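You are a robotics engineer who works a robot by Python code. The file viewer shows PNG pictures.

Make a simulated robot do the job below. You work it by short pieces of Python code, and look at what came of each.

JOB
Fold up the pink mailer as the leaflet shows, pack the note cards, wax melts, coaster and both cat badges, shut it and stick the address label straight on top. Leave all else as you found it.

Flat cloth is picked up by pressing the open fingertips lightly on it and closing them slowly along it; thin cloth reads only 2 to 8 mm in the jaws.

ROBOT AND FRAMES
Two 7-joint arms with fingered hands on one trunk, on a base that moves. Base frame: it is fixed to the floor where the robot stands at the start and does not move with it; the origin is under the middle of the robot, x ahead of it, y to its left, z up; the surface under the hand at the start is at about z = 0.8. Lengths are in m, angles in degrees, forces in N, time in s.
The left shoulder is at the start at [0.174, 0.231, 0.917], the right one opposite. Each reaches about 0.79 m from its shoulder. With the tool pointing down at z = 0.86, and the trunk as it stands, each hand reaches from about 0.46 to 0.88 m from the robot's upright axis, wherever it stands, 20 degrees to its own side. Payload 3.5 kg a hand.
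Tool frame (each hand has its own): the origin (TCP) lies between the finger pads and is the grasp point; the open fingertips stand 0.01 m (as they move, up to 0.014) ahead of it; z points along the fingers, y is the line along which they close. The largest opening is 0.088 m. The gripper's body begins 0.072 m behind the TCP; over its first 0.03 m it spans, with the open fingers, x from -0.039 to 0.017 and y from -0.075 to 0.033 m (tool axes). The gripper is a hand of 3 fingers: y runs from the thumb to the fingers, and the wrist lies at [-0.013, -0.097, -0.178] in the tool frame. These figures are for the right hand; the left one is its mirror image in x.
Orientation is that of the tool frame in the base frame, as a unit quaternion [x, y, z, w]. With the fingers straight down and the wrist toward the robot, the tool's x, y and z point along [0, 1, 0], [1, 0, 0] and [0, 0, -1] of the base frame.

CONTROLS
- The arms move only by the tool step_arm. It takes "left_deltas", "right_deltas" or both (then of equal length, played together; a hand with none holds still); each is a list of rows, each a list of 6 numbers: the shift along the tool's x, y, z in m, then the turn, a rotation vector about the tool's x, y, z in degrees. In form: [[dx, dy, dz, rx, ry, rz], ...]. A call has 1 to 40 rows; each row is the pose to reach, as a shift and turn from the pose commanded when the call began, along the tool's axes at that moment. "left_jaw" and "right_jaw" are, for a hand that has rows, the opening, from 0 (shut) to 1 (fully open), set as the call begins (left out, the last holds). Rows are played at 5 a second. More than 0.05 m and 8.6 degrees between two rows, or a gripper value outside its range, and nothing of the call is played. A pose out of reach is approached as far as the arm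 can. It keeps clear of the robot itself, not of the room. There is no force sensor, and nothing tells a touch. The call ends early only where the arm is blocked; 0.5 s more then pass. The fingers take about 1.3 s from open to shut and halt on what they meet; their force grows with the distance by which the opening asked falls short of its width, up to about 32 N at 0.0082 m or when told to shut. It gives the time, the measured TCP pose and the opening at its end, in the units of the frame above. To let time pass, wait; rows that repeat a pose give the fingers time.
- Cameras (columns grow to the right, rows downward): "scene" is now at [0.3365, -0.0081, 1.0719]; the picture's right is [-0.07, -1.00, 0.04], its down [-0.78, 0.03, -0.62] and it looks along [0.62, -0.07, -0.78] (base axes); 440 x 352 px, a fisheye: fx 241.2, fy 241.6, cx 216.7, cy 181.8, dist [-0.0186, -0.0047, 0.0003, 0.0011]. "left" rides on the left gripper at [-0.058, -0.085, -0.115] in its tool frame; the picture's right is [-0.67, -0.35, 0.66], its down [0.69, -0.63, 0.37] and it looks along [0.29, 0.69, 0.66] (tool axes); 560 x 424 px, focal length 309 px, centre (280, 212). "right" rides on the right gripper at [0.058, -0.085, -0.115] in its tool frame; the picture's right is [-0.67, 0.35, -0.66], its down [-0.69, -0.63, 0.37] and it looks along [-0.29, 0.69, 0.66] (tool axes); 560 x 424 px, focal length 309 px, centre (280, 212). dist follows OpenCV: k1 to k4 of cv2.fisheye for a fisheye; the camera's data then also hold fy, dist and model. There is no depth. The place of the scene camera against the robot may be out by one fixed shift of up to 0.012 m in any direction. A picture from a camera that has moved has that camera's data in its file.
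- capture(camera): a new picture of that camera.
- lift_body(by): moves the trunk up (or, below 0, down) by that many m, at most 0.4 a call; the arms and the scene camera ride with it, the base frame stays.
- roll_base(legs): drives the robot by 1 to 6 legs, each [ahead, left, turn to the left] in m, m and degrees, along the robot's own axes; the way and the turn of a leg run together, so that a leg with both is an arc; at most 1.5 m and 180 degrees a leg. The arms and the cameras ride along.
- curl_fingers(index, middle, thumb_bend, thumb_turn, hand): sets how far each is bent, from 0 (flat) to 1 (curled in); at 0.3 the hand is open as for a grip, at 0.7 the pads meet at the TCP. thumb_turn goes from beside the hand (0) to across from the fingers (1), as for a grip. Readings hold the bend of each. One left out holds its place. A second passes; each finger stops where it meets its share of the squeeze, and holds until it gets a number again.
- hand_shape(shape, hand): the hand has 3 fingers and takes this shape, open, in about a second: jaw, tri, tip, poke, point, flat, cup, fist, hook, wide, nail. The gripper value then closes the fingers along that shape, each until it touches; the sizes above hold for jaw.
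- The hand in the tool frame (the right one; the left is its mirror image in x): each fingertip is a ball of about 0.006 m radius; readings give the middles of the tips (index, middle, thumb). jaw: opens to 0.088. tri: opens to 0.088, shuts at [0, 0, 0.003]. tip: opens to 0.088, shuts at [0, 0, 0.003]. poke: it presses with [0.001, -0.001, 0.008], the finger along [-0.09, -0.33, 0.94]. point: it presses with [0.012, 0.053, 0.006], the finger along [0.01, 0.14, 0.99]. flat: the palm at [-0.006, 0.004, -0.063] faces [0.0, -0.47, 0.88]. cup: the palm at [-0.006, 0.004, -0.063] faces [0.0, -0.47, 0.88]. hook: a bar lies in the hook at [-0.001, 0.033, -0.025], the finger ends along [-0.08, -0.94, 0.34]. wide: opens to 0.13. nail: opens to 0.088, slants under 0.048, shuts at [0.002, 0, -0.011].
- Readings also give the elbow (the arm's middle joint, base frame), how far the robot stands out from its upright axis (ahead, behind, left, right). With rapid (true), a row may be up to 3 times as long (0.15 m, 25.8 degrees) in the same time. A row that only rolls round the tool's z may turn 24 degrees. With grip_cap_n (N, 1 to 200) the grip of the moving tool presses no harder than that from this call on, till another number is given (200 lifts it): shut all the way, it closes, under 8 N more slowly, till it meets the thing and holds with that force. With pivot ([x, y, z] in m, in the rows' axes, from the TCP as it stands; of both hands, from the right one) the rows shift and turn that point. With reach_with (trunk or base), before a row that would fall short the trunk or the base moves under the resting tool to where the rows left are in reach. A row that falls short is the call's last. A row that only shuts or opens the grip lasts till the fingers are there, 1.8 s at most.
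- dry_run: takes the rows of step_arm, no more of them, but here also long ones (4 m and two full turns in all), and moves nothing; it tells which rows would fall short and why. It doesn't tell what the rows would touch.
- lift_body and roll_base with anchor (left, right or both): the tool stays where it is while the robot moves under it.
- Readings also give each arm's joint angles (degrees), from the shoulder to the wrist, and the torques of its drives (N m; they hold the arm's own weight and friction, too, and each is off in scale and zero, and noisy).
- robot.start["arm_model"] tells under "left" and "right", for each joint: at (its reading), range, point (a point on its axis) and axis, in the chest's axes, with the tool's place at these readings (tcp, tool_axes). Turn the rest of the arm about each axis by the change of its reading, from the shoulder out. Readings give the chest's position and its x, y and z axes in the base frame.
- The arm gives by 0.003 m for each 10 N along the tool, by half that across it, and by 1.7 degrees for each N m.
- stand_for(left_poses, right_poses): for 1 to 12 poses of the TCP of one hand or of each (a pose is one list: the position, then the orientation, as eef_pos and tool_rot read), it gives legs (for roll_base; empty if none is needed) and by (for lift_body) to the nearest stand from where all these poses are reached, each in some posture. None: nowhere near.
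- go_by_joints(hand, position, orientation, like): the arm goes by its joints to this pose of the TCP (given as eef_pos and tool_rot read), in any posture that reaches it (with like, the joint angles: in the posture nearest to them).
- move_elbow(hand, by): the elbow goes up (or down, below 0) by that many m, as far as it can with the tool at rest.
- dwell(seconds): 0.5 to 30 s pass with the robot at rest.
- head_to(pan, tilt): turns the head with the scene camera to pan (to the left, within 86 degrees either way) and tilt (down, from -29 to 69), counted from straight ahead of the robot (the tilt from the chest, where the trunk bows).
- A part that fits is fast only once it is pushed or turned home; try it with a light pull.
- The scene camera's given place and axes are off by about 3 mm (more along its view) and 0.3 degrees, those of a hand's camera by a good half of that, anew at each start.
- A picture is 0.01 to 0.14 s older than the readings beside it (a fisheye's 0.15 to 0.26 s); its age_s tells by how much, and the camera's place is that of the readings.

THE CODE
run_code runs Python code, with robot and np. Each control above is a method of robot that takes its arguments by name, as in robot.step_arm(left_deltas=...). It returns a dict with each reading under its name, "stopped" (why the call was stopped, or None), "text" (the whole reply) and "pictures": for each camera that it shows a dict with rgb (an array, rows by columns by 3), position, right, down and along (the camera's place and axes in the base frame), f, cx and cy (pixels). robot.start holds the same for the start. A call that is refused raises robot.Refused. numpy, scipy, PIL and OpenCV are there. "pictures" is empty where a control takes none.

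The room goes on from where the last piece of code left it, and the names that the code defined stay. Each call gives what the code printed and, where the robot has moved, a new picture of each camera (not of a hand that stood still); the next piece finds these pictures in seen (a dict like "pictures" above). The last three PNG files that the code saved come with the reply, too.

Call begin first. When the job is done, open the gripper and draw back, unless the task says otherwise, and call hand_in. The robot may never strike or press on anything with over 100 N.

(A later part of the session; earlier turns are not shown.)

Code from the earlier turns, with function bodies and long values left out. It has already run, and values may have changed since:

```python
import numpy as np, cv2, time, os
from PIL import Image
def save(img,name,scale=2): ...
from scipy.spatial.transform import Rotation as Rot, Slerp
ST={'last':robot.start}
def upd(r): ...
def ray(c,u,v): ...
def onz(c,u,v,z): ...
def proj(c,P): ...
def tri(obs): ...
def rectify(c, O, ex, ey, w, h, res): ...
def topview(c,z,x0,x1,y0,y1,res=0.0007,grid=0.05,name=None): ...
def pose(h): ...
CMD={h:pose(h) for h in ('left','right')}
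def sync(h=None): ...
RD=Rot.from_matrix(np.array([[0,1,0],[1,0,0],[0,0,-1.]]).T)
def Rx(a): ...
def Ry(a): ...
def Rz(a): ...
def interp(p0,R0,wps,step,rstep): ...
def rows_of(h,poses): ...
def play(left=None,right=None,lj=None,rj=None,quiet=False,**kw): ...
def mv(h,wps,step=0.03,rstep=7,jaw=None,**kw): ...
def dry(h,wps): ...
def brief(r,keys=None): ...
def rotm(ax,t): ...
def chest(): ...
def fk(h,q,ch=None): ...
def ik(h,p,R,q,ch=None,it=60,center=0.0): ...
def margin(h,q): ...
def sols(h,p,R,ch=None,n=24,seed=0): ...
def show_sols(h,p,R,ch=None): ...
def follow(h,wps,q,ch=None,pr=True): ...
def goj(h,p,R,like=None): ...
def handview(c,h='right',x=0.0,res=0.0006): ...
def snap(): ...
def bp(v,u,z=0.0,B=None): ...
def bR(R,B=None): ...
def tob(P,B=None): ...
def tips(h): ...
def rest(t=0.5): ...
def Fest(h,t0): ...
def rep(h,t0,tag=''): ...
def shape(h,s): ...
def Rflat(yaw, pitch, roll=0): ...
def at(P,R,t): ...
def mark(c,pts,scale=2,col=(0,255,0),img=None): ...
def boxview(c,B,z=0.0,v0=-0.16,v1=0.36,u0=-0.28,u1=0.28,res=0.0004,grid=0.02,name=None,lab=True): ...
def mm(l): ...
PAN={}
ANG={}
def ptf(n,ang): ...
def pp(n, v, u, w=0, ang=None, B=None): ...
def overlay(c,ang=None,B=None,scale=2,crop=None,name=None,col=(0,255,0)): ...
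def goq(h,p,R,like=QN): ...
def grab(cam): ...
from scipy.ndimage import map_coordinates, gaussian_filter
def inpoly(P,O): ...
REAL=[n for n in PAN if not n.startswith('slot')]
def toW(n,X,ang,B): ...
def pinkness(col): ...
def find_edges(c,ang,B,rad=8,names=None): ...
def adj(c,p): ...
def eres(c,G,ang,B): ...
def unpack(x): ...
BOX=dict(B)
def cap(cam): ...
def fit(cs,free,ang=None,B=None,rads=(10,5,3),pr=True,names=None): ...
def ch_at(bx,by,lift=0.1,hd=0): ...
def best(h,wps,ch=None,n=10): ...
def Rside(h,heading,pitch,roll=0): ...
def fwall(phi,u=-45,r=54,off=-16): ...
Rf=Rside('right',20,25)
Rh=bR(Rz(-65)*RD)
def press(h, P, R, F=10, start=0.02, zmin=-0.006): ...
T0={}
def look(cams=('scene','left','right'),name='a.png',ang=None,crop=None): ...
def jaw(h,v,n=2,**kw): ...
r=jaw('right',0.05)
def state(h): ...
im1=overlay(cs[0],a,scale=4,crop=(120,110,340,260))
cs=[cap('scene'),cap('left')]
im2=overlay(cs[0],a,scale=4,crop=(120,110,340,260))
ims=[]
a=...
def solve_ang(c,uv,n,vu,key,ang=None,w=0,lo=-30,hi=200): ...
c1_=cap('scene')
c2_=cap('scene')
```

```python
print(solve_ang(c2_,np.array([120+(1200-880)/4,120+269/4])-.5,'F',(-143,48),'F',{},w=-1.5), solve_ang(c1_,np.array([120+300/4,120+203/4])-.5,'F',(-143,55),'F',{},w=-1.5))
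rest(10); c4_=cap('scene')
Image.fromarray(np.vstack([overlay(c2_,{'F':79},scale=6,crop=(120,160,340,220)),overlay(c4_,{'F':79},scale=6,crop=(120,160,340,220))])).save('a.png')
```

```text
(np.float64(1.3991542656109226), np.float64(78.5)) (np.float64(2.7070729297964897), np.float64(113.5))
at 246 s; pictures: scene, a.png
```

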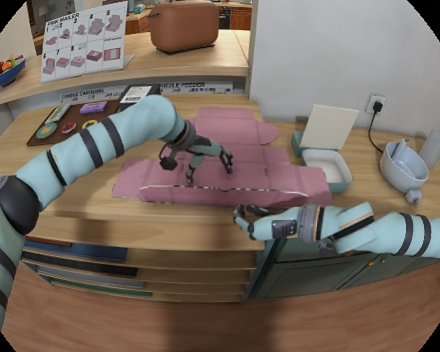

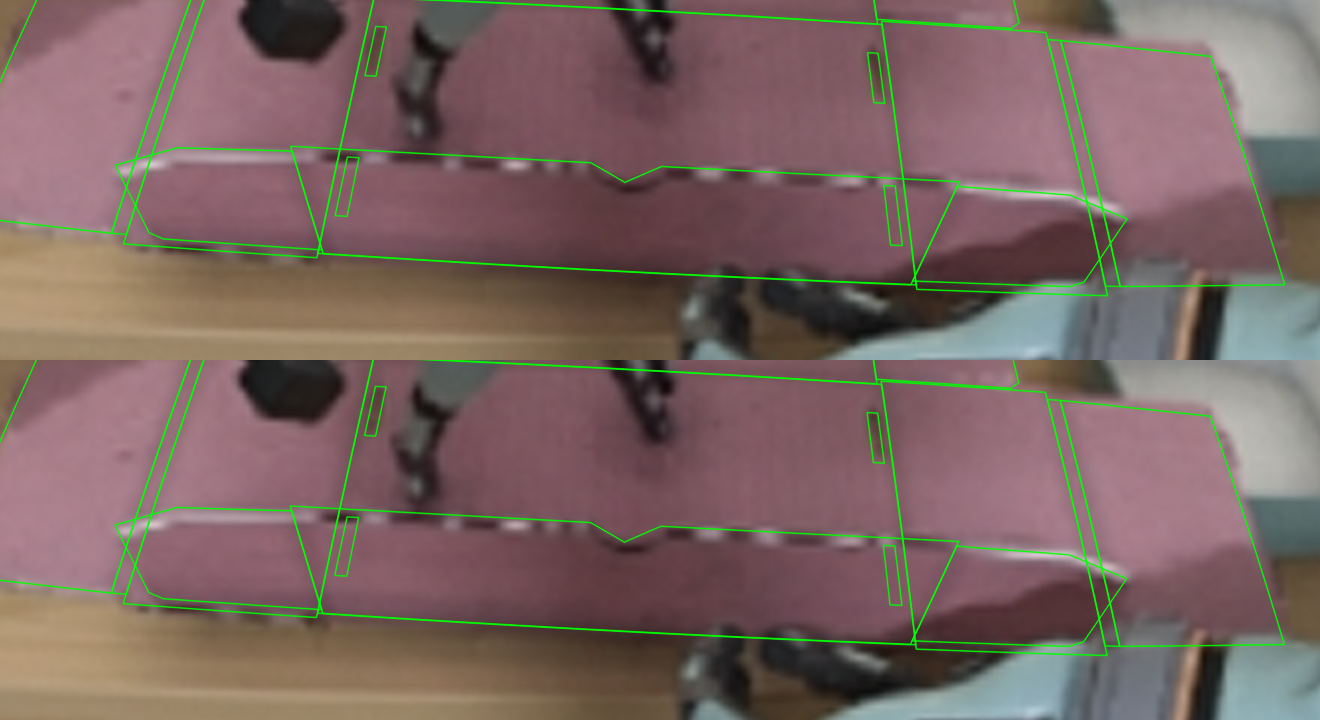

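```python
def topedge(c,n,key,vlist,ulist,ang=None,lo=40,hi=150):
    # angle at which the whitish cut edge best matches (brightness of the green channel)
    ang=dict(ANG if ang is None else ang); g=c['rgb'][...,1].astype(float)-0.75*c['rgb'][...,0]; sc=[]
    As=np.arange(lo,hi,0.5)
    for a in As:
        ang[key]=a; X=np.array([[v/1000,u/1000,-0.0015] for v,u in zip(vlist,ulist)]); uv=proj(c,toW(n,X,ang,BOX))
        sc.append(map_coordinates(g,[uv[:,1],uv[:,0]],order=1).mean())
    return As[np.argmax(sc)]
us=list(range(20,100,2))+list(range(-100,-20,2))
Fang=lambda c,lo=55,hi=105: topedge(c,'F','F',[-143]*len(us),us,lo=lo,hi=hi)
print(Fang(c4_))
mv('right',[(fwall(a),Rf) for a in range(65,121,5)],quiet=True); rest(15)
mv('right',[(fwall(a),Rf) for a in range(115,59,-5)],quiet=True); rest(1)
c=cap('scene'); print(Fang(c))
```

```text
78.5
55.0
at 270 s; pictures: scene
```

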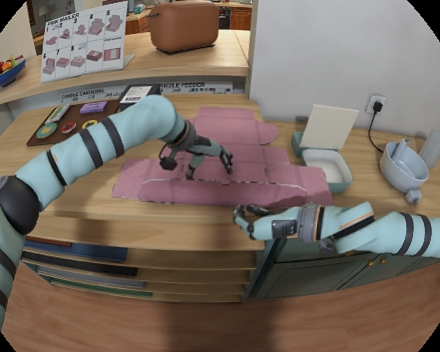

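```python
print(Fang(c,75,105))
rest(10); c5_=cap('scene'); print(Fang(c5_,75,105))
Image.fromarray(np.vstack([overlay(c,{'F':90},scale=6,crop=(120,160,340,220)),overlay(c5_,{'F':90},scale=6,crop=(120,160,340,220))])).save('a.png')
```

```text
93.5
93.0
at 282 s; pictures: scene, left, a.png
```

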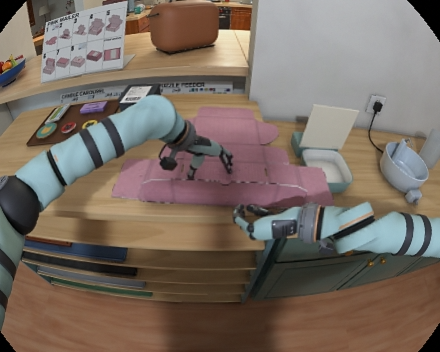

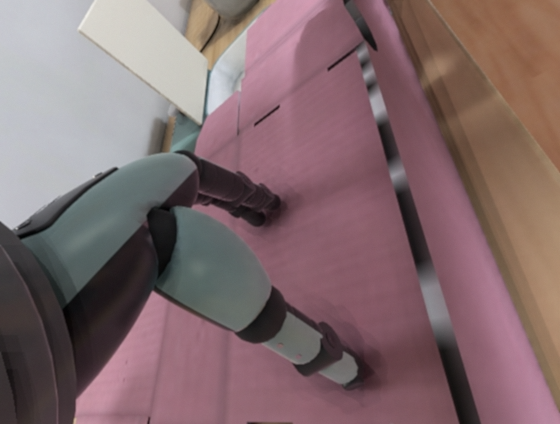

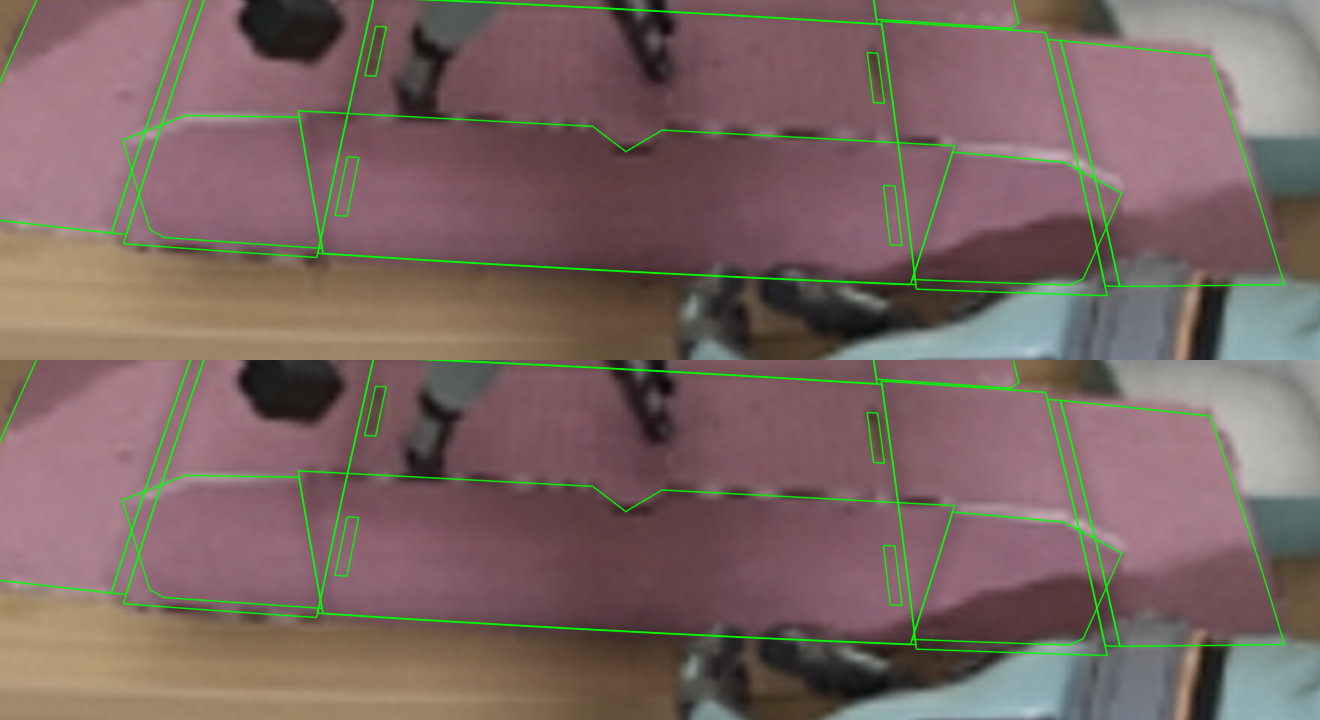

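```python
def seg(a,b,r1,r2,n):
    a=np.array(a,float);b=np.array(b,float)
    return [np.r_[a+(b-a)*t,r1+(r2-r1)*t] for t in np.linspace(0,1,n)]
def hand_spheres(h,j=0.05,kind='jaw'):
    S=[];Lb=[]
    def add(l,name): S.extend(l); Lb.extend([name]*len(l))
    L=lambda a,b,t=j:np.array(a)*(1-t)+np.array(b)*t
    tipy=0.006+0.044*j
    for nm,x0,xt in (('index',0.008,0.005),('middle',-0.011,-0.009)):
        mcp=[x0,0.031,-0.069]; xm=(x0+xt)/2
        if (kind in('poke','tip','point') and nm=='middle'):
            pip=[xm,0.024,-0.028]; dip=[xt,0.003,-0.028]; tp_=[xt,-0.003,-0.038]
        else:
            t=1 if kind=='point' else j
            pip=L([xm,0.029,-0.029],[xm,0.056,-0.034],t); dip=L([xt,0.016,-0.008],[xt,0.056,-0.011],t); tp_=[xt,0.006+0.044*t,0.003]
            if kind in('poke','tip'): dip[0]=tp_[0]=0.001
            if kind=='point': pip[0]=dip[0]=tp_[0]=0.011; tp_[1]=0.054; tp_[2]=0.0
        add(seg(mcp,pip,0.008,0.0075,6)+seg(pip,dip,0.007,0.0065,4)[1:],nm); add(seg(dip,tp_,0.0062,0.006,3)[1:],nm+'tip')
    cmc=[0.002,-0.019,-0.08]
    if kind in('poke',): mcp=[0.005,-0.03,-0.045]; ip=[0.008,-0.01,-0.022]; tp_=[0.009,0.002,-0.032]
    elif kind=='point': mcp=[0.012,-0.008,-0.044]; ip=[0.015,0.014,-0.02]; tp_=[0.0155,0.029,-0.0235]
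    else: mcp=L([0,-0.02,-0.043],[0,-0.033,-0.044]); ip=L([0,-0.011,-0.016],[0,-0.044,-0.017]); tp_=[0,-tipy,0.002]
    add(seg(cmc,mcp,0.013,0.009,5)+seg(mcp,ip,0.008,0.007,4)[1:],'thumb'); add(seg(ip,tp_,0.0065,0.006,3)[1:],'thumbtip')
    for x0 in (0.008,-0.003,-0.013): add(seg([x0,0.022,-0.075],[x0,-0.04,-0.105],0.010,0.013,6),'palm')
    add([[-0.008,-0.052,-0.124,0.034]],'flange'); add(seg([-0.013,-0.072,-0.147],[-0.013,-0.097,-0.178],0.04,0.05,3),'wrist')
    add([[0.0615,-0.093,-0.123,0.021]]+seg([0.02,-0.065,-0.125],[0.05,-0.085,-0.123],0.008,0.008,3),'camera')
    S=np.array(S)
    if h=='left': S[:,0]*=-1
    return S,np.array(Lb)
def hand_world(h,p,R,j=0.05,kind='jaw'):
    S,Lb=hand_spheres(h,j,kind); return np.array(p)+R.apply(S[:,:3]),S[:,3],Lb
def poly_dist(X,O):
    d2=np.full(len(X),9.)
    for i in range(len(O)):
        a,b=O[i,:2],O[(i+1)%len(O),:2]; t=np.clip(((X[:,:2]-a)@(b-a))/((b-a)@(b-a)),0,1)
        d2=np.minimum(d2,((X[:,:2]-a-t[:,None]*(b-a))**2).sum(1))
    d2[inpoly(X,O)]=0
    return np.sqrt(d2+(X[:,2]+0.0015)**2)-0.0015
def obox(c,yaw,hs): return (np.array(c),Rz(yaw).as_matrix(),np.array(hs))
tc=np.array([0.407,0.2845,0.785])+Rz(-3.9).apply([0.275,0,0])
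OBS={'table':obox(tc,-3.9,[0.275,0.547,0.0155]),'tray':obox([0.80,0.385,0.807],-3.9,[0.125,0.165,0.03]),'printer':obox([0.84,0.118,0.842],-3.9,[0.07,0.06,0.045]),
 'feederlid':obox([0.615,-0.457,0.85],-3,[0.015,0.082,0.09]),'feeder':obox([0.595,-0.46,0.725],-3,[0.125,0.08,0.048]),'sideboard':obox([0.58,-0.9,0.4],-3.9,[0.25,0.62,0.28]),'wall':obox([0.89,-0.77,1.2],-3.9,[0.06,0.5,0.6]),'shelf':obox([1.2,0.3,0.89],-3.9,[0.25,0.6,0.02])}
def clear(h,p,R,j=0.05,kind='jaw',ang=None,B=None,skip=()):
    ang=ANG if ang is None else ang; B=B or BOX
    C,r,Lb=hand_world(h,p,R,j,kind); Cb=(C-B['o'])@Rz(B['yaw']).as_matrix(); out={}
    for n in REAL:
        if n in skip: continue
        Rn,t=ptf(n,ang); d=poly_dist((Cb-t)@Rn,PAN[n][3])-r
        for l in np.unique(Lb): out[(str(l),n)]=d[Lb==l].min()
    for n,(c,M,hs) in OBS.items():
        if n in skip: continue
        q=np.abs((C-c)@M)-hs; d=np.linalg.norm(np.maximum(q,0),axis=1)+np.minimum(q.max(1),0)-r
        for l in np.unique(Lb): out[(str(l),n)]=d[Lb==l].min()
    return out
def near(cl,th=0.008): return ' '.join('%s/%s:%.0f'%(k[0],k[1],v*1000) for k,v in sorted(cl.items(),key=lambda kv:kv[1]) if v<th)
def pathclear(h,wps,j=0.05,kind='jaw',ang=None,B=None,th=0.012,frm=None,skip=()):
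    ps=interp(*(frm or CMD[h]),wps,0.01,4); best_={}
    for i,(p,R) in enumerate(ps):
        for k,v in clear(h,p,R,j,kind,ang,B,skip).items():
            if v<best_.get(k,(9,))[0]: best_[k]=(v,i)
    print(h,'n=%d'%len(ps),' '.join('%s/%s:%.0f@%d'%(k[0],k[1],v[0]*1000,v[1]) for k,v in sorted(best_.items(),key=lambda kv:kv[1][0]) if v[0]<th))
def handgap(pl,pr,jl=0.05,jr=0.05,kl='jaw',kr='jaw'):
    A,ra,La=hand_world('left',*pl,jl,kl); Bq,rb,Lb=hand_world('right',*pr,jr,kr)
    D=np.linalg.norm(A[:,None]-Bq[None],axis=2)-ra[:,None]-rb[None]; i,k=np.unravel_index(D.argmin(),D.shape); return round(D.min()*1000),str(La[i]),str(Lb[k])
def draw_hand(im,c,h,p,R,j,kind,scale,off=(0,0)):
    C,r,Lb=hand_world(h,p,R,j,kind)
    for P,rr in zip(C,r):
        u,v=(proj(c,P)+.5-off)*scale; cv2.circle(im,(int(u),int(v)),int(rr/np.linalg.norm(P-c['position'])*c['f']*scale),(255,255,0),1)
ANG,BOX=fit([c5_],['x','y','yaw'],{'F':93}); 
im=cv2.resize(c5_['rgb'],None,fx=4,fy=4,interpolation=cv2.INTER_CUBIC)
draw_hand(im,c5_,'left',*pose('left'),1,'jaw',4); draw_hand(im,c5_,'right',*pose('right'),0.05,'jaw',4)
Image.fromarray(im[380:1080,440:1600]).save('a.png')
print(near(clear('left',*pose('left'),1),0.03)); print(near(clear('right',*pose('right')),0.03))
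```

```text
fit [ 0.4705 -0.1336  0.8032] yaw -7.1 {} res [0.33] {'base': 25, 'F': 25, 'lid': 5, 'T': 38, 'eBL': 9, 'wL': 3, 'SL': 14, 'IL': 41, 'eBR': 13, 'wR': 23, 'SR': 4, 'IR': 30}
thumbtip/base:-2 indextip/base:-1 middletip/base:-1 thumbtip/table:1 indextip/table:2 middletip/table:2 index/base:13 middle/base:13 index/table:15 middle/table:16 thumb/base:16 thumb/table:19 thumbtip/SL:20 middletip/B:23 middle/B:26
thumbtip/F:29
at 282 s; pictures: a.png
```

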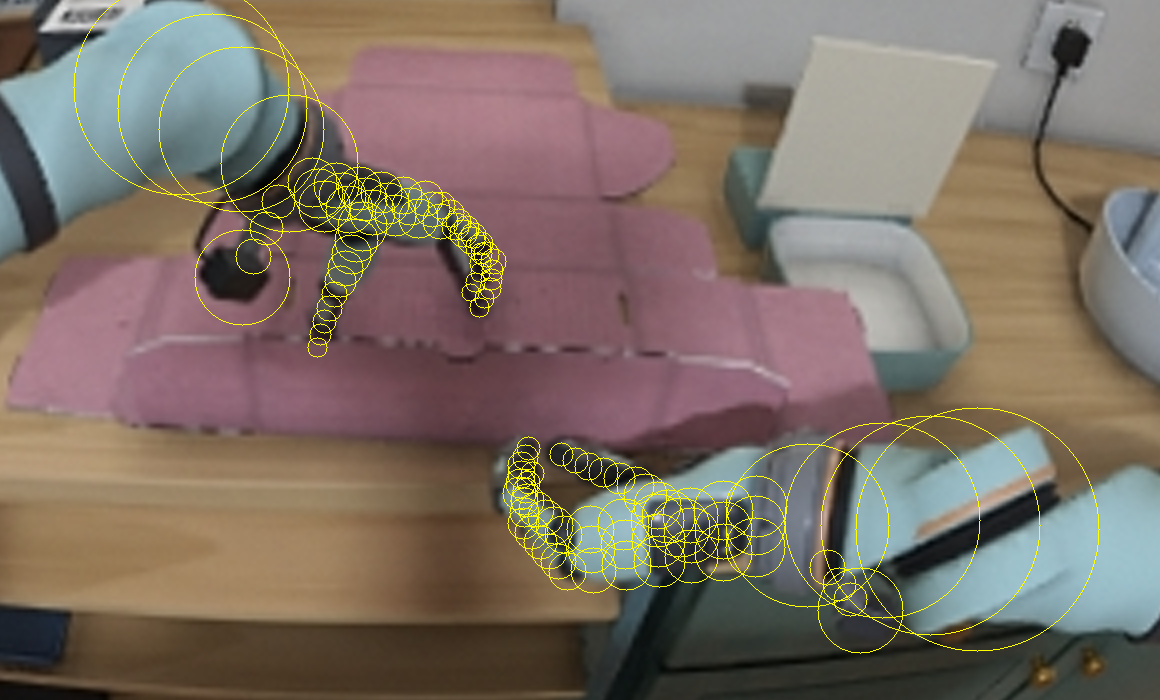

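```python
mv('left',[(bp(0.012,0.035,0.05),Rh),(bp(0.0,0.08,0.16),Rh),([0.36,0.2,1.02],Rz(-30)*RD)],step=0.025)
rest(); c=cap('scene')
Rg=bR(RD)
wp=[(bp(-0.14,-0.05,0.07),Rside('right',20,40)),(bp(-0.11,-0.06,0.16),bR(Rz(50)*Ry(-15)*RD)),(bp(-0.07,-0.035,0.16),bR(Rz(10)*RD))]
pathclear('right',wp); print(dry('right',wp)); follow('right',[CMD['right']]+wp,ST['last']['right_joint angles']);
```

```text
left at [0.3603 0.1987 1.0206] err mm [ 0.3 -1.3  0.6] deg 0.5 open 0.0881
right n=36 
every row is in reach
right fingertips at the last pose, as now bent (base frame): [[0.406, -0.154, 0.96], [0.406, -0.168, 0.96], [0.389, -0.16, 0.96]]
right start [ 57.  76. -55. 131.  46. -17. -38.] end [ 109.   62.  -67.  115.  102. -103.  108.] margin 8 err 0.0000 minJ6 17 elbowz 0.97
at 287 s; pictures: scene, left
```

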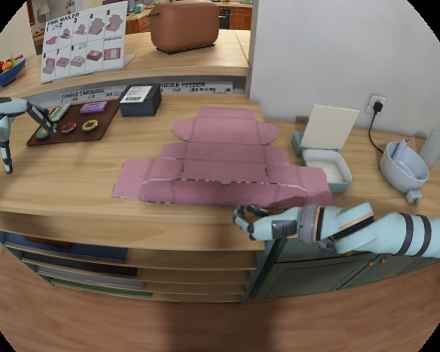

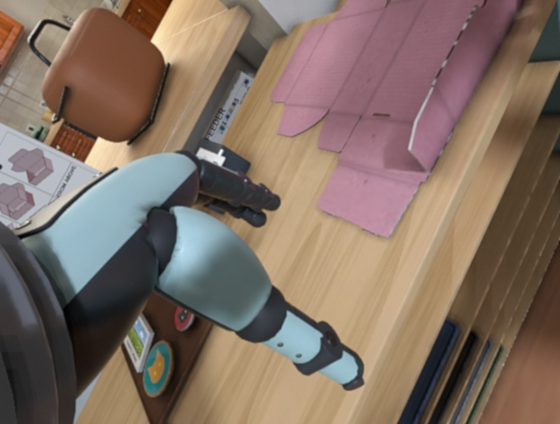

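```python
mv('right',wp,jaw=0.45,rstep=5); rest(); print(ST['last']['right_joint angles'])
cs=[cap('scene'),cap('left'),cap('right')]
ANG,BOX=fit(cs,['x','y','yaw','F'],rads=(6,4,3))
Rg=bR(RD); G=np.array([-0.0685,-0.035,0.047])
mv('right',[(bp(G[0],G[1],0.11),Rg),(bp(*G),Rg)],step=0.02); r=rest(); T0['right']=r['right_joint torques']
r=jaw('right',0,grip_cap_n=30); state('right'); print(r['right_opening'])
def Bx(x,y,yaw): return {'o':np.array([x,y,0.8032]),'yaw':yaw}
Bs=[Bx(0.455,-0.125,5),Bx(0.442,-0.12,25),Bx(0.44,-0.115,45),Bx(0.445,-0.105,65),Bx(0.45,-0.10,88)]
wp=[(bp(*G,B=b)+[0,0,0.001],bR(RD,b)) for b in Bs]
print(dry('right',wp))
cs=look(('scene','right'))
```

```text
right at [ 0.3973 -0.1605  0.9617] err mm [ 0.5 -0.7 -1.5] deg 0.2 open 0.0396
[114.3, 63.2, -74.0, 115.7, 102.3, -98.0, 107.6]
fit [ 0.47   -0.1337  0.8032] yaw -7.5 {'F': 93.0} res [0.29, 0.44, 0.72] {'base': 80, 'F': 78, 'lid': 7, 'T': 81, 'eBL': 43, 'wL': 74, 'SL': 31, 'IL': 94, 'eBR': 15, 'wR': 26, 'SR': 22, 'IR': 48}
right at [ 0.3994 -0.1591  0.8498] err mm [ 1.9  0.4 -0.4] deg 0.3 open 0.0396
right F [ 1.1  0.1 -0.3] err [ 2.   0.4 -0.3] tool tips [[5.0, 2.0, 4.0], [-9.0, 2.0, 3.0], [0.0, -7.0, 2.0]] box tips [[-64.0, -30.0, 43.0], [-65.0, -44.0, 43.0], [-74.0, -34.0, 45.0]]
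0.0001
every row is in reach
right fingertips at the last pose, as now bent (base frame): [[0.479, -0.167, 0.848], [0.493, -0.168, 0.848], [0.483, -0.176, 0.849]]
at 300 s; pictures: scene, right, a.png
```

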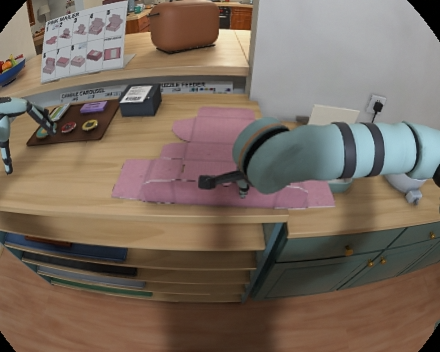

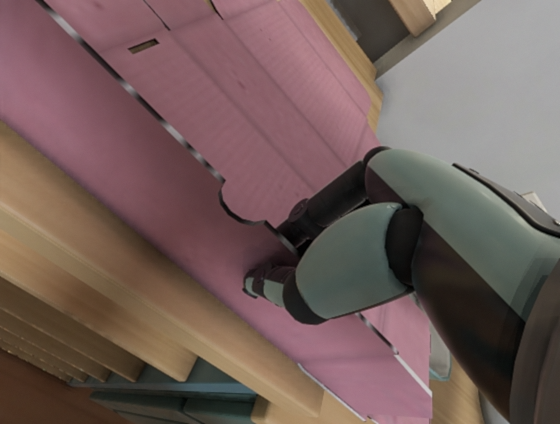

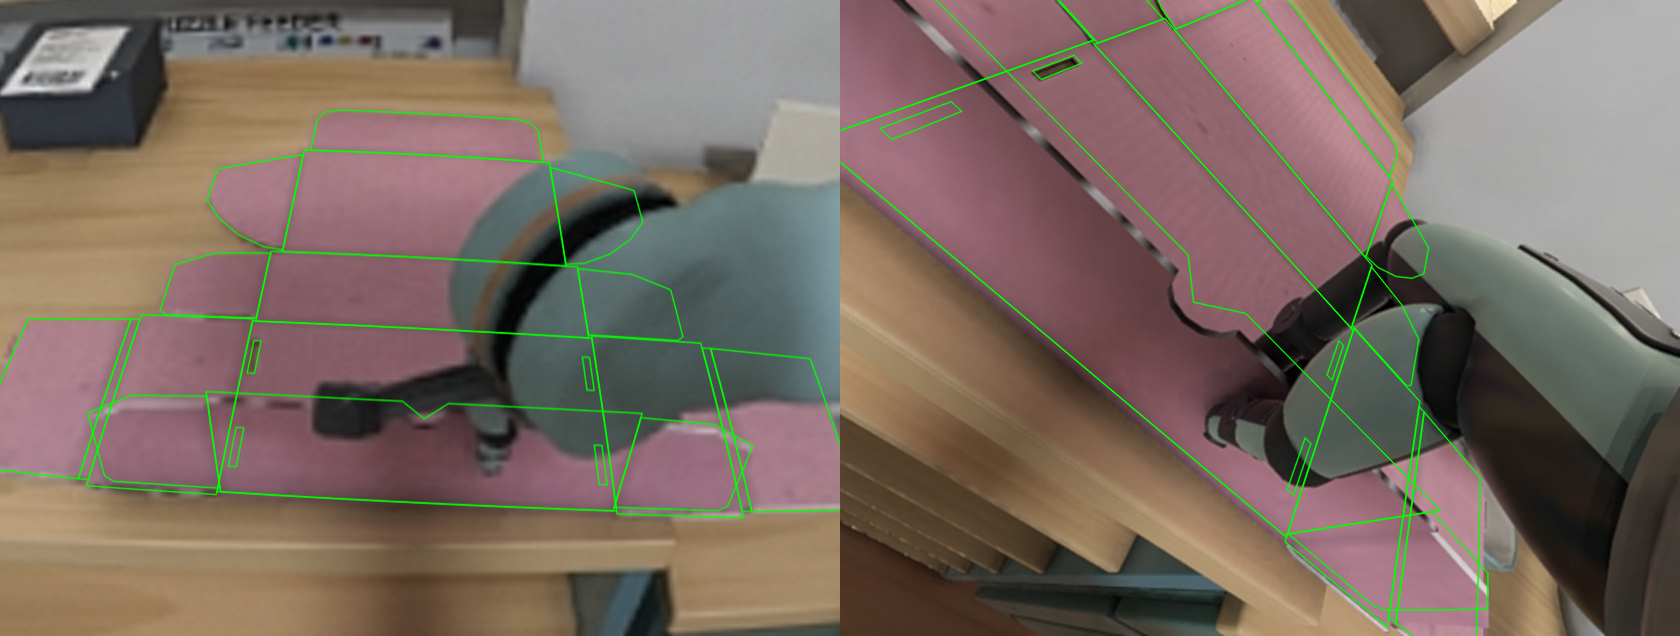

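```python
mv('right',wp[:2],step=0.008,rstep=2); state('right')
BOX=Bs[1]; ANG['F']=90
cs=look(('scene','right'))
```

```text
right at [ 0.3961 -0.1798  0.8515] err mm [1.4 0.9 0.3] deg 0.1 open 0.0001
right F [ 1.7  0.6 -0.2] err [1.3 1.  0.4] tool tips [[5.0, 3.0, 4.0], [-8.0, 0.0, 1.0], [3.0, -7.0, 2.0]] box tips [[-67.0, -49.0, 44.0], [-63.0, -61.0, 47.0], [-75.0, -57.0, 46.0]]
at 304 s; pictures: scene, right, a.png
```

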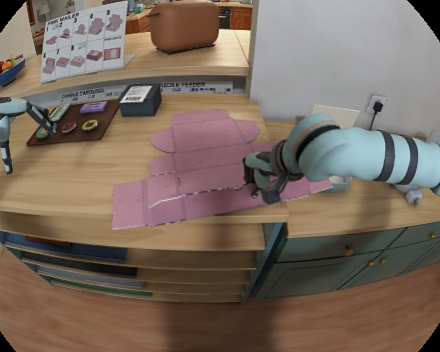

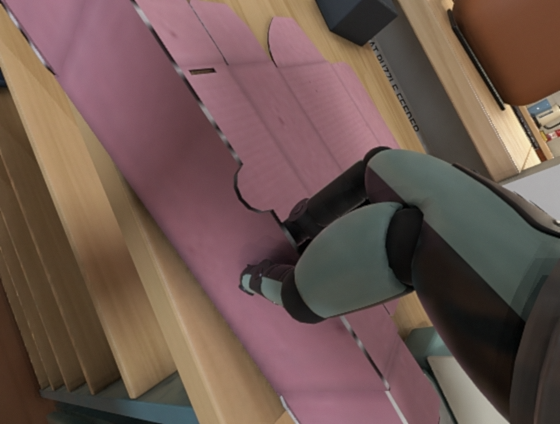

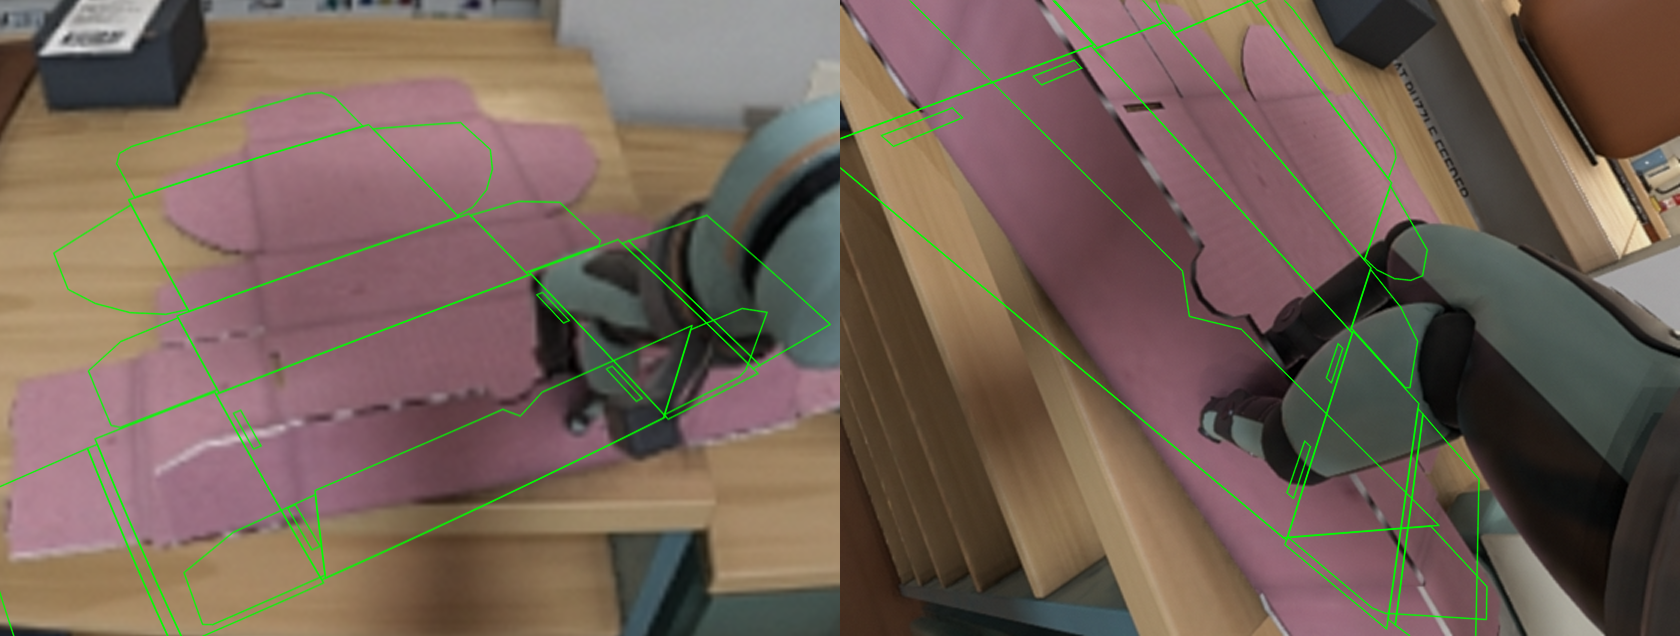

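```python
def from_grip(h,yaw,G):
    p=pose(h)[0]; o=p-Rz(yaw).apply(G); return Bx(o[0],o[1],yaw)
ANG,BOX=fit(cs[:1],['x','y','yaw'],B=from_grip('right',10,G),rads=(14,8,4))
def gp(b,lead): return (bp(*G,B=b)+[0,0,0.001],Rz(lead)*bR(RD,b))
mv('right',[gp(Bx(0.442,-0.12,25),15),gp(Bx(0.44,-0.115,45),15)],step=0.008,rstep=2); state('right')
c=cap('scene'); ANG,BOX=fit([c],['x','y','yaw'],B=from_grip('right',45,G),rads=(14,8,4))
cs=look(('scene',))
```

```text
fit [ 0.4545 -0.1351  0.8032] yaw 9.0 {} res [0.31] {'base': 25, 'F': 25, 'lid': 4, 'T': 38, 'eBL': 13, 'wL': 23, 'SL': 13, 'IL': 42, 'eBR': 9, 'wR': 23, 'SR': 11, 'IR': 13}
right at [ 0.4159 -0.187   0.8508] err mm [-0.4  1.2 -0.4] deg 0.1 open 0.0001
right F [ 5.4  4.2 -3.9] err [-0.4  1.2 -0.3] tool tips [[5.0, 3.0, 4.0], [-11.0, 1.0, 3.0], [0.0, -7.0, 2.0]] box tips [[-48.0, -39.0, 44.0], [-37.0, -52.0, 44.0], [-51.0, -50.0, 46.0]]
fit [ 0.4337 -0.1159  0.8032] yaw 49.0 {} res [0.16] {'base': 29, 'F': 29, 'lid': 4, 'T': 38, 'eBL': 14, 'wL': 24, 'SL': 4, 'IL': 24, 'eBR': 15, 'wR': 24, 'SR': 3, 'IR': 20}
at 309 s; pictures: scene, right, a.png
```

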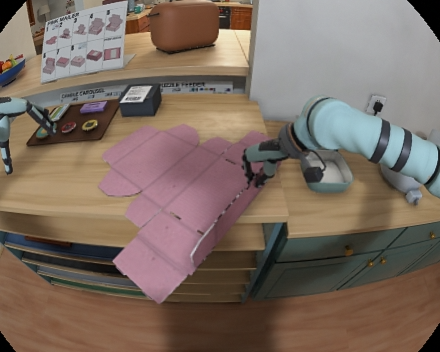

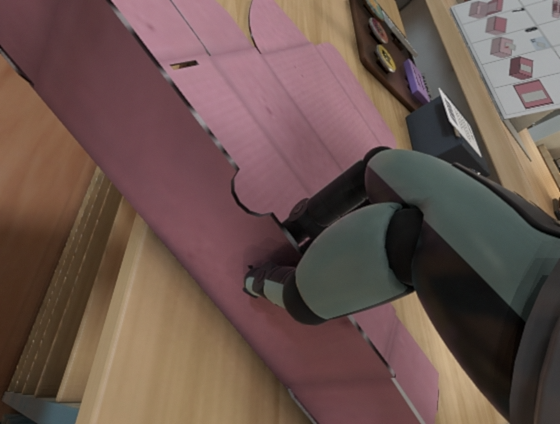

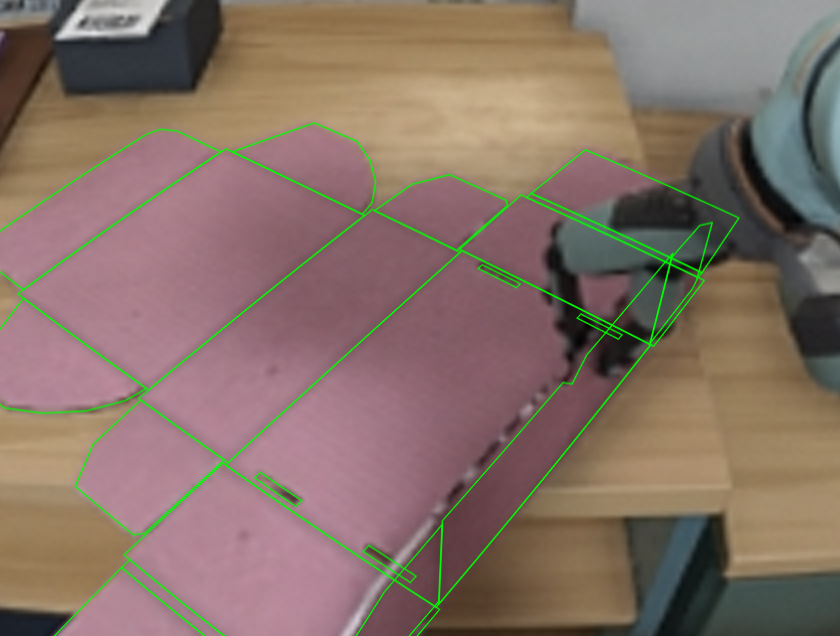

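```python
G=tob(pose('right')[0]); print(G); G[2]=0.047
mv('right',[gp(Bx(0.441,-0.105,68),11),gp(Bx(0.45,-0.10,86),11)],step=0.008,rstep=2)
mv('right',[gp(Bx(0.45,-0.10,86),2)],step=0.008,rstep=3)
jaw('right',0.45)
c=cap('scene'); ANG,BOX=fit([c],['x','y','yaw'],B=from_grip('right',86,G),rads=(14,8,4))
cs=look(('scene','right'))
```

```text
[-0.0653 -0.0332  0.0477]
right at [ 0.4797 -0.1668  0.8514] err mm [1.1 0.7 0.2] deg 0.2 open 0.0001
right at [ 0.48   -0.1667  0.851 ] err mm [ 1.4  0.8 -0.2] deg 0.2 open 0.0001
fit [ 0.4346 -0.1103  0.8032] yaw 100.1 {} res [0.54] {'F': 25, 'lid': 2, 'T': 33, 'eFL': 12, 'eBL': 3, 'wL': 11, 'SL': 1, 'IL': 8, 'eFR': 5, 'eBR': 15, 'wR': 26, 'SR': 1, 'IR': 39}
at 316 s; pictures: scene, right, a.png
```

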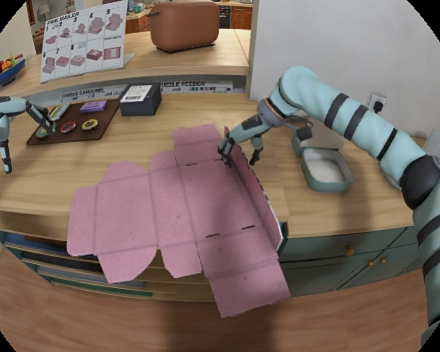

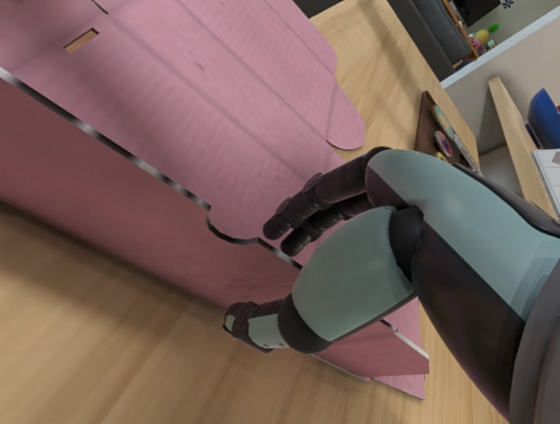

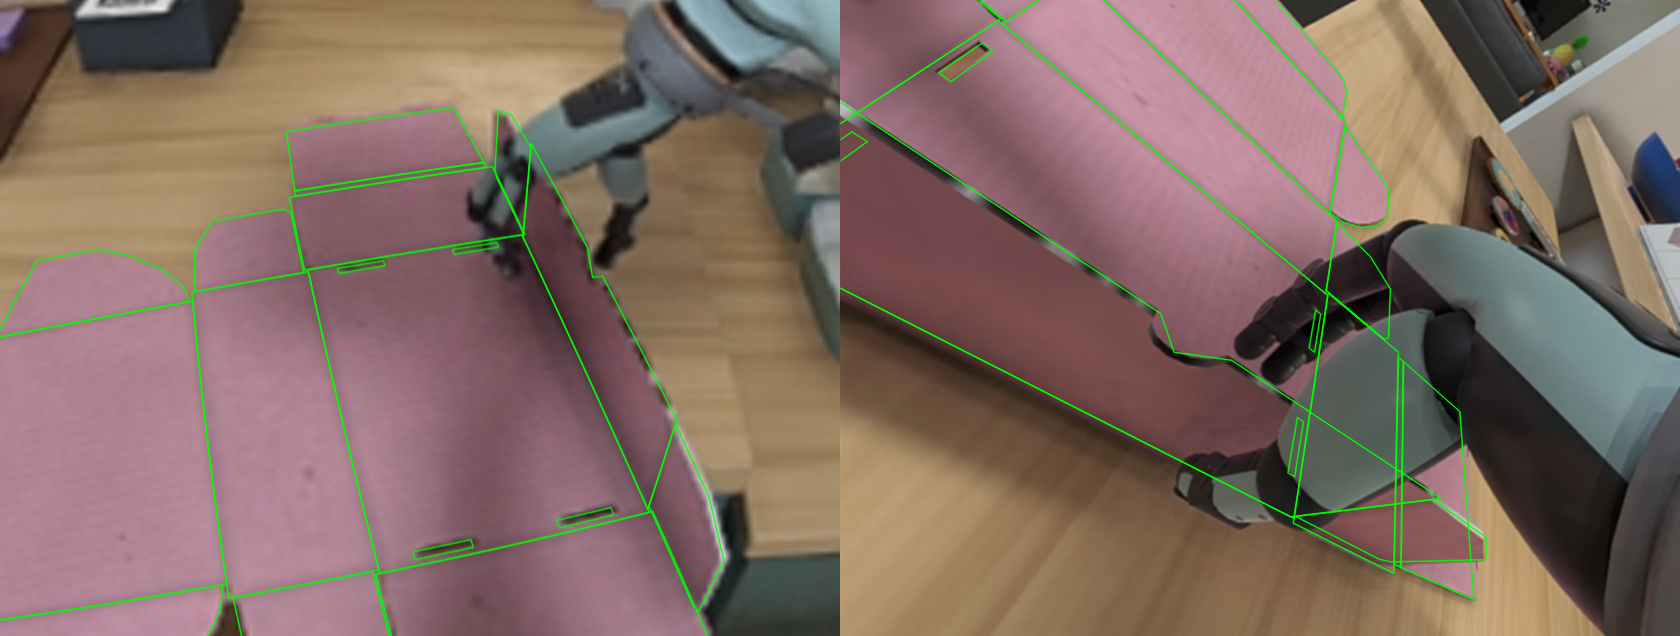

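```python
ANG,BOX=fit(cs,['x','y','yaw','F'],rads=(4,3))
def touch(h,n,v,u,R,ang,j=0.05,kind='jaw',side=-1,gap=0.0,B=None):
    # TCP such that the hand just touches panel n from its outer (-1) or inner (+1) face
    B=B or BOX; Rn,t=ptf(n,ang); nW=Rz(B['yaw']).apply(Rn[:,2])*side
    P=pp(n,v,u,-1.5,ang,B); C,r,Lb=hand_world(h,P,R,j,kind); m=np.array(['tip' in l for l in Lb])
    d=(C[m]-P)@nW-r[m]-0.0015
    return P+nW*(gap-d.min())
def keyR(keys,x):
    xs=[k[0] for k in keys]; return Slerp(xs,Rot.concatenate([k[1] for k in keys]))(float(np.clip(x,xs[0],xs[-1])))
KB=[(0,Rside('left',-15,-8)),(30,Rside('left',-28,0)),(60,Rside('left',-42,15,-10)),(90,Rside('left',-55,28,-30)),(118,Rside('left',-60,36,-40))]
def bwall(phi):
    R=keyR(KB,phi); u=np.interp(phi,[0,40,90],[70,65,25])
    return touch('left','B',69+58,u,R,{**ANG,'B':phi}),R
Rh=bR(Ry(10)*RD)
ph=bp(0.0,0.012,0.0062)-Rh.apply([-0.002,0.05,0.003]); print(tob(ph))
for phi in (-12,0,15,30,45,60,75,90,105,118):
    p,R=bwall(phi); a={**ANG,'B':max(phi,0)}
    print(phi,np.round(p,3),'L:',near(clear('left',p,R,ang=a),0.01),'| R:',near(clear('right',ph,Rh,1,ang=a,skip=('base','table')),0.02),handgap((p,R),(ph,Rh),0.05,1))
wpB=[bwall(a) for a in range(-12,119,10)]
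for o in best('left',wpB)[:3]: print(o)
```

```text
fit [ 0.436  -0.1114  0.8032] yaw 100.5 {'F': 92.6} res [0.28, 1.07] {'F': 26, 'lid': 5, 'T': 48, 'eFL': 14, 'eBL': 1, 'wL': 13, 'SL': 2, 'IL': 9, 'eFR': 5, 'eBR': 18, 'wR': 51, 'SR': 2, 'IR': 60}
[-0.0487  0.014   0.0178]
-12 [ 0.345 -0.004  0.775] L: wrist/wL:-6 flange/wL:0 middletip/B:10 | R: thumb/F:-10 thumbtip/F:17 (112, 'middletip', 'index')
0 [0.344 0.001 0.785] L: wrist/wL:-14 flange/wL:-9 middletip/B:-0 middle/B:1 middle/eBL:2 palm/eBL:3 palm/wL:4 thumbtip/B:9 | R: thumb/F:-10 thumbtip/F:17 (113, 'middletip', 'index')
15 [0.345 0.004 0.799] L: middle/eBL:-1 middle/B:-0 middletip/B:0 palm/eBL:9 palm/wL:9 | R: thumb/F:-10 thumbtip/F:17 (112, 'middletip', 'index')
30 [0.347 0.004 0.814] L: middle/eBL:-1 middle/B:-1 middletip/B:-0 middle/lid:10 middle/wL:10 | R: thumb/F:-10 thumbtip/F:17 (108, 'middletip', 'index')
45 [0.353 0.001 0.829] L: middle/B:-1 middletip/B:-0 middle/eBL:0 middle/lid:1 middle/wL:2 middletip/lid:8 index/B:9 | R: thumb/F:-10 thumbtip/F:17 (100, 'middletip', 'index')
60 [ 0.367 -0.006  0.843] L: middle/B:-1 middletip/B:0 middle/lid:1 middletip/lid:4 middle/wL:7 index/B:7 indextip/B:8 | R: thumb/F:-10 thumbtip/F:17 (87, 'middletip', 'index')
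75 [ 0.381 -0.017  0.854] L: middletip/B:0 middle/B:0 middle/lid:0 middletip/lid:1 indextip/B:5 index/B:5 index/lid:9 | R: thumb/F:-10 thumbtip/F:17 (72, 'middletip', 'index')
90 [ 0.396 -0.031  0.861] L: middletip/B:0 middletip/lid:2 indextip/B:2 middle/lid:3 middle/B:3 index/B:5 index/lid:7 indextip/lid:9 | R: thumb/F:-10 thumbtip/F:17 (57, 'middletip', 'index')
105 [ 0.399 -0.048  0.863] L: middletip/B:0 indextip/B:0 middletip/lid:1 middle/lid:5 index/B:5 index/lid:6 middle/B:6 indextip/lid:7 thumbtip/B:8 | R: thumb/F:-10 thumbtip/F:17 (41, 'indextip', 'index')
118 [ 0.401 -0.062  0.861] L: indextip/B:-0 middletip/B:1 middletip/lid:2 indextip/lid:6 thumbtip/B:6 index/B:7 index/lid:8 middle/lid:9 middle/B:10 | R: thumb/F:-10 wrist/T:12 thumbtip/F:17 (27, 'middletip', 'index')
(np.float64(23.541458233736435), array([ 12.,  22., -22., 116., -91.,  23.,   5.]), array([ 62.,  46., -41.,  96., -66.,  49.,  65.]), 21)
(np.float64(22.991891450731757), array([ 17.,  34., -32., 116., -60.,   8., -11.]), array([ 76.,  56., -64.,  97., -31.,  37.,  46.]), 5)
(np.float64(22.81541344366748), array([ 19.,  37., -35., 117., -24.,   5., -43.]), array([ 87.,  59., -80.,  97.,  -6.,  35.,  27.]), 3)
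at 316 s; pictures: none, as the robot has not moved
```

```python
for tilt in (0,5,10):
  for v0 in (-0.012,-0.018,-0.024):
    Rh=bR(Ry(tilt)*RD); ph=bp(v0,0.012,0.0062)-Rh.apply([-0.002,0.05,0.003])
    print(tilt,v0,near(clear('right',ph,Rh,1,ang={**ANG,'B':116},skip=('base','table')),0.025))
KB=[(0,Rside('left',-25,-16)),(30,Rside('left',-45,-3)),(60,Rside('left',-62,15,-15)),(90,Rside('left',-68,28,-35)),(118,Rside('left',-68,36,-40))]
def bwall(phi):
    R=keyR(KB,phi); u=np.interp(phi,[0,40,90],[70,65,25])
    return touch('left','B',69+54,u,R,{**ANG,'B':phi}),R
for phi in (-12,0,15,30,45,60,75,90,105,118):
    p,R=bwall(phi); a={**ANG,'B':max(phi,0)}
    print(phi,np.round(p,3),'L:',near(clear('left',p,R,ang=a),0.012))
wpB=[bwall(a) for a in range(-12,119,10)]
for o in best('left',wpB)[:3]: print(o)
```

```text
0 -0.012 thumb/F:5 palm/F:10
0 -0.018 palm/F:6 thumb/F:11 index/F:21 middle/F:22
0 -0.024 palm/F:4 index/F:15 thumb/F:15 middle/F:16
5 -0.012 thumb/F:3 palm/F:16
5 -0.018 thumb/F:7 palm/F:13
5 -0.024 palm/F:10 thumb/F:12 index/F:22 middle/F:23
10 -0.012 thumb/F:0 palm/F:23
10 -0.018 thumb/F:5 palm/F:20
10 -0.024 thumb/F:10 palm/F:16
-12 [ 0.346 -0.008  0.776] L: middletip/B:9 middle/B:12
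0 [ 0.345 -0.003  0.785] L: middletip/B:-0 middle/B:3 wrist/wL:5 middle/eBL:6 flange/wL:8 thumbtip/B:9
15 [0.346 0.    0.798] L: middletip/B:-0 middle/B:2 middle/eBL:4 thumbtip/B:11
30 [0.348 0.    0.813] L: middletip/B:0 middle/B:2 middle/eBL:6 middle/lid:9 middle/wL:10 indextip/B:12
45 [ 0.354 -0.003  0.827] L: middletip/B:0 middle/B:2 middle/lid:6 middle/wL:6 middle/eBL:8 middletip/lid:9 indextip/B:10 index/B:12
60 [ 0.367 -0.009  0.84 ] L: middletip/B:0 middle/B:3 middle/lid:4 middletip/lid:6 indextip/B:8 camera/table:10 index/B:11
75 [ 0.381 -0.018  0.85 ] L: middletip/B:0 middle/B:3 middle/lid:4 middletip/lid:4 indextip/B:6 camera/table:8 index/B:9
90 [ 0.396 -0.031  0.857] L: middletip/B:-0 middletip/lid:4 indextip/B:4 middle/lid:5 middle/B:5 index/B:9 thumbtip/B:10 camera/table:11 index/lid:11
105 [ 0.399 -0.047  0.859] L: middletip/B:0 indextip/B:2 middletip/lid:4 middle/lid:7 middle/B:7 thumbtip/B:7 index/B:8 index/lid:11 indextip/lid:11
118 [ 0.401 -0.061  0.857] L: indextip/B:-0 middletip/B:0 middletip/lid:3 thumbtip/B:5 index/B:8 middle/lid:8 middle/B:8 indextip/lid:10 index/lid:10
(np.float64(34.32705413147268), array([ 14.,  19., -16., 107., -74.,  45., -25.]), array([ 67.,  47., -47.,  89., -56.,  58.,  50.]), 43)
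(np.float64(33.97059792664625), array([ 18.,  31., -28., 107., -47.,  31., -38.]), array([ 75.,  52., -61.,  89., -37.,  52.,  41.]), 30)
(np.float64(33.17335758781506), array([ 31.,  47., -49., 108.,  14.,  27., -87.]), array([ 89.,  56., -82.,  89., -11.,  49.,  23.]), 26)
at 316 s; pictures: none, as the robot has not moved
```

```python
KB=[(0,Rside('left',-25,-16)),(30,Rside('left',-45,0)),(60,Rside('left',-60,22,-12)),(90,Rside('left',-68,35,-32)),(118,Rside('left',-68,40,-40))]
Rh=bR(Ry(5)*RD); ph=bp(-0.020,0.012,0.0062)-Rh.apply([-0.002,0.05,0.003])
p,R=CMD['right']
mv('right',[(p+[0,0,0.07],R)],quiet=True); mv('right',[(ph+[0,0,0.09],Rh)],jaw=1,grip_cap_n=200); rest()
press('right',ph,Rh,F=10,zmin=-0.008)
p0,R0=bwall(-12)
wp=[([0.24,0.12,0.90],Rside('left',-35,30)),([0.24,0.07,0.79],Rside('left',-28,0)),(p0+[-0.06,0.03,-0.012],R0),(p0,R0)]
pathclear('left',wp,th=0.025); print(dry('left',wp)); follow('left',[CMD['left']]+wp,ST['last']['left_joint angles']);
```

```text
right at [ 0.4373 -0.1805  0.9069] err mm [2.4 1.8 0.2] deg 0.3 open 0.0866
right press dz -0.006 F [ 1.3 -3.  12.5] tips [[-20.0, 16.0, 6.0], [-20.0, 2.0, 5.0], [-119.0, 12.0, 14.0]]
left n=56 indextip/wL:-7@38 thumb/wL:-6@39 thumbtip/wL:-5@39 middletip/wL:-5@40 middle/wL:5@41 index/wL:5@38 middletip/B:9@55 middle/B:12@55 wrist/wL:13@55 middle/eBL:15@55 middletip/eBL:16@52 flange/wL:17@55 middletip/lid:18@52 thumbtip/B:18@55 thumb/B:22@55 thumbtip/lid:22@53 thumb/lid:22@55 indextip/B:23@55 palm/eBL:23@55 middle/lid:24@53 palm/wL:25@55
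every row is in reach
left fingertips at the last pose, as now bent (base frame): [[0.327, -0.054, 0.77], [0.325, -0.054, 0.784], [0.367, 0.036, 0.775]]
left start [101.  97. -58. 115. 125. -79.  40.] end [  87.   51. -123.  108.   65.   82. -145.] margin 1 err 0.4779 minJ6 2 elbowz 0.96
at 325 s; pictures: scene, right
```

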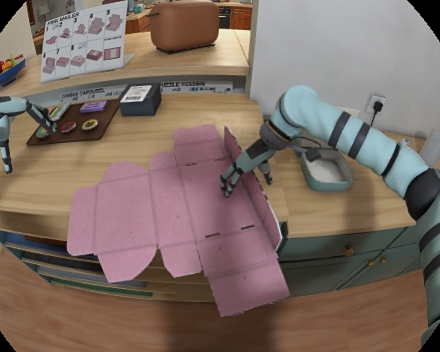

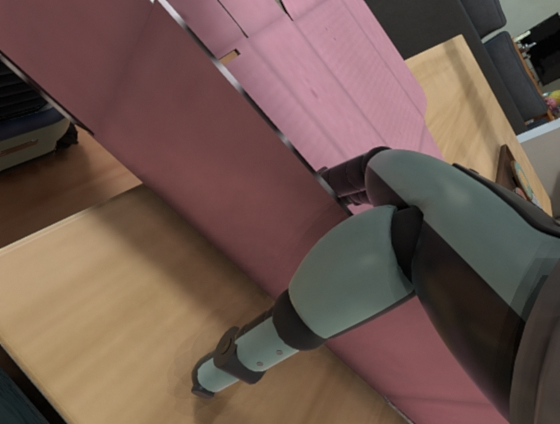

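```python
wp=[([0.33,0.31,0.92],Rside('left',-50,40,-20)),([0.32,0.29,0.77],Rside('left',-38,-5)),([0.335,0.2,0.755],Rside('left',-30,-16)),([0.34,0.04,0.755],R0),(p0+[0,0.005,-0.012],R0),(p0,R0)]
pathclear('left',wp,th=0.025); print(dry('left',wp)); Q,_,_=follow('left',[CMD['left']]+wp,ST['last']['left_joint angles']); print(np.round(Q[::4]))
```

```text
left n=76 middletip/B:9@75 middle/B:12@75 wrist/wL:13@75 middle/eBL:15@75 flange/wL:17@75 thumbtip/B:18@75 thumb/B:22@75 thumb/lid:22@75 thumbtip/lid:23@75 indextip/B:23@75 middletip/eBL:23@75 palm/eBL:23@75 palm/wL:25@75
left hand would fall short: row 1, 2 (row 1: joint 5 at its end (1 is at the shoulder); short by 0.016 m and 11.0 degrees; another posture of the arm reaches the last pose; with reach_with the robot looks for a place from which the rows are in reach)
left fingertips at the last pose, as now bent (base frame): [[0.327, -0.054, 0.77], [0.325, -0.054, 0.784], [0.367, 0.036, 0.775]]
left start [101.  97. -58. 115. 125. -79.  40.] end [  12.  -13.    9.  107.  112.  -84. -161.] margin 1 err 0.3076 minJ6 47 elbowz 0.72
[[ 101.   97.  -58.  115.  125.  -79.   40.]
 [  88.  112.  -61.  118.  142.  -48.  -25.]
 [ 163.  118. -146.  108.  163.  -60.  -82.]
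 [ 127.  107. -122.   84.  163.  -99. -114.]
 [  79.  105.  -87.   77.  163. -109. -147.]
 [  19.   28.   34.   81.  163. -130. -128.]
 [  21.    4.   40.   91.  148. -125. -138.]
 [  17.  -11.   31.  102.  129. -111. -148.]
 [  12.  -14.   12.  104.  114.  -87. -162.]]
at 325 s; pictures: scene
```

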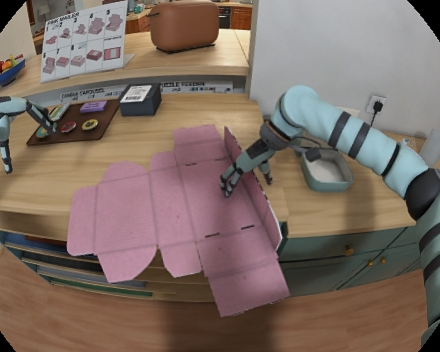

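```python
wp=[([0.30,0.32,0.93],Rside('left',-55,30,-10)),([0.32,0.29,0.77],Rside('left',-38,-5)),([0.335,0.2,0.755],Rside('left',-30,-16)),([0.34,0.04,0.755],R0),(p0+[0,0.005,-0.012],R0),(p0,R0)]
Q,_,_=follow('left',wp[::-1],[14,19,-16,107,-74,45,-25]); print(np.round(Q[::3]))
qs=Q[-1]
```

```text
left start [ 14.  20. -17. 107. -72.  44. -26.] end [ 18.  98.  -9.  86. -47. 111. -19.] margin 37 err 0.0000 minJ6 44 elbowz 0.73
[[ 14.  20. -17. 107. -72.  44. -26.]
 [ 11.  25. -14. 104. -64.  50. -36.]
 [ 10.  34.  -8.  99. -56.  63. -42.]
 [  9.  43.  -5.  90. -50.  78. -50.]
 [ 10.  57.  -5.  83. -49.  90. -49.]
 [  8.  74.  -4.  87. -45.  93. -36.]
 [ 12.  93.  -5.  87. -44. 104. -22.]]
at 325 s; pictures: none, as the robot has not moved
```

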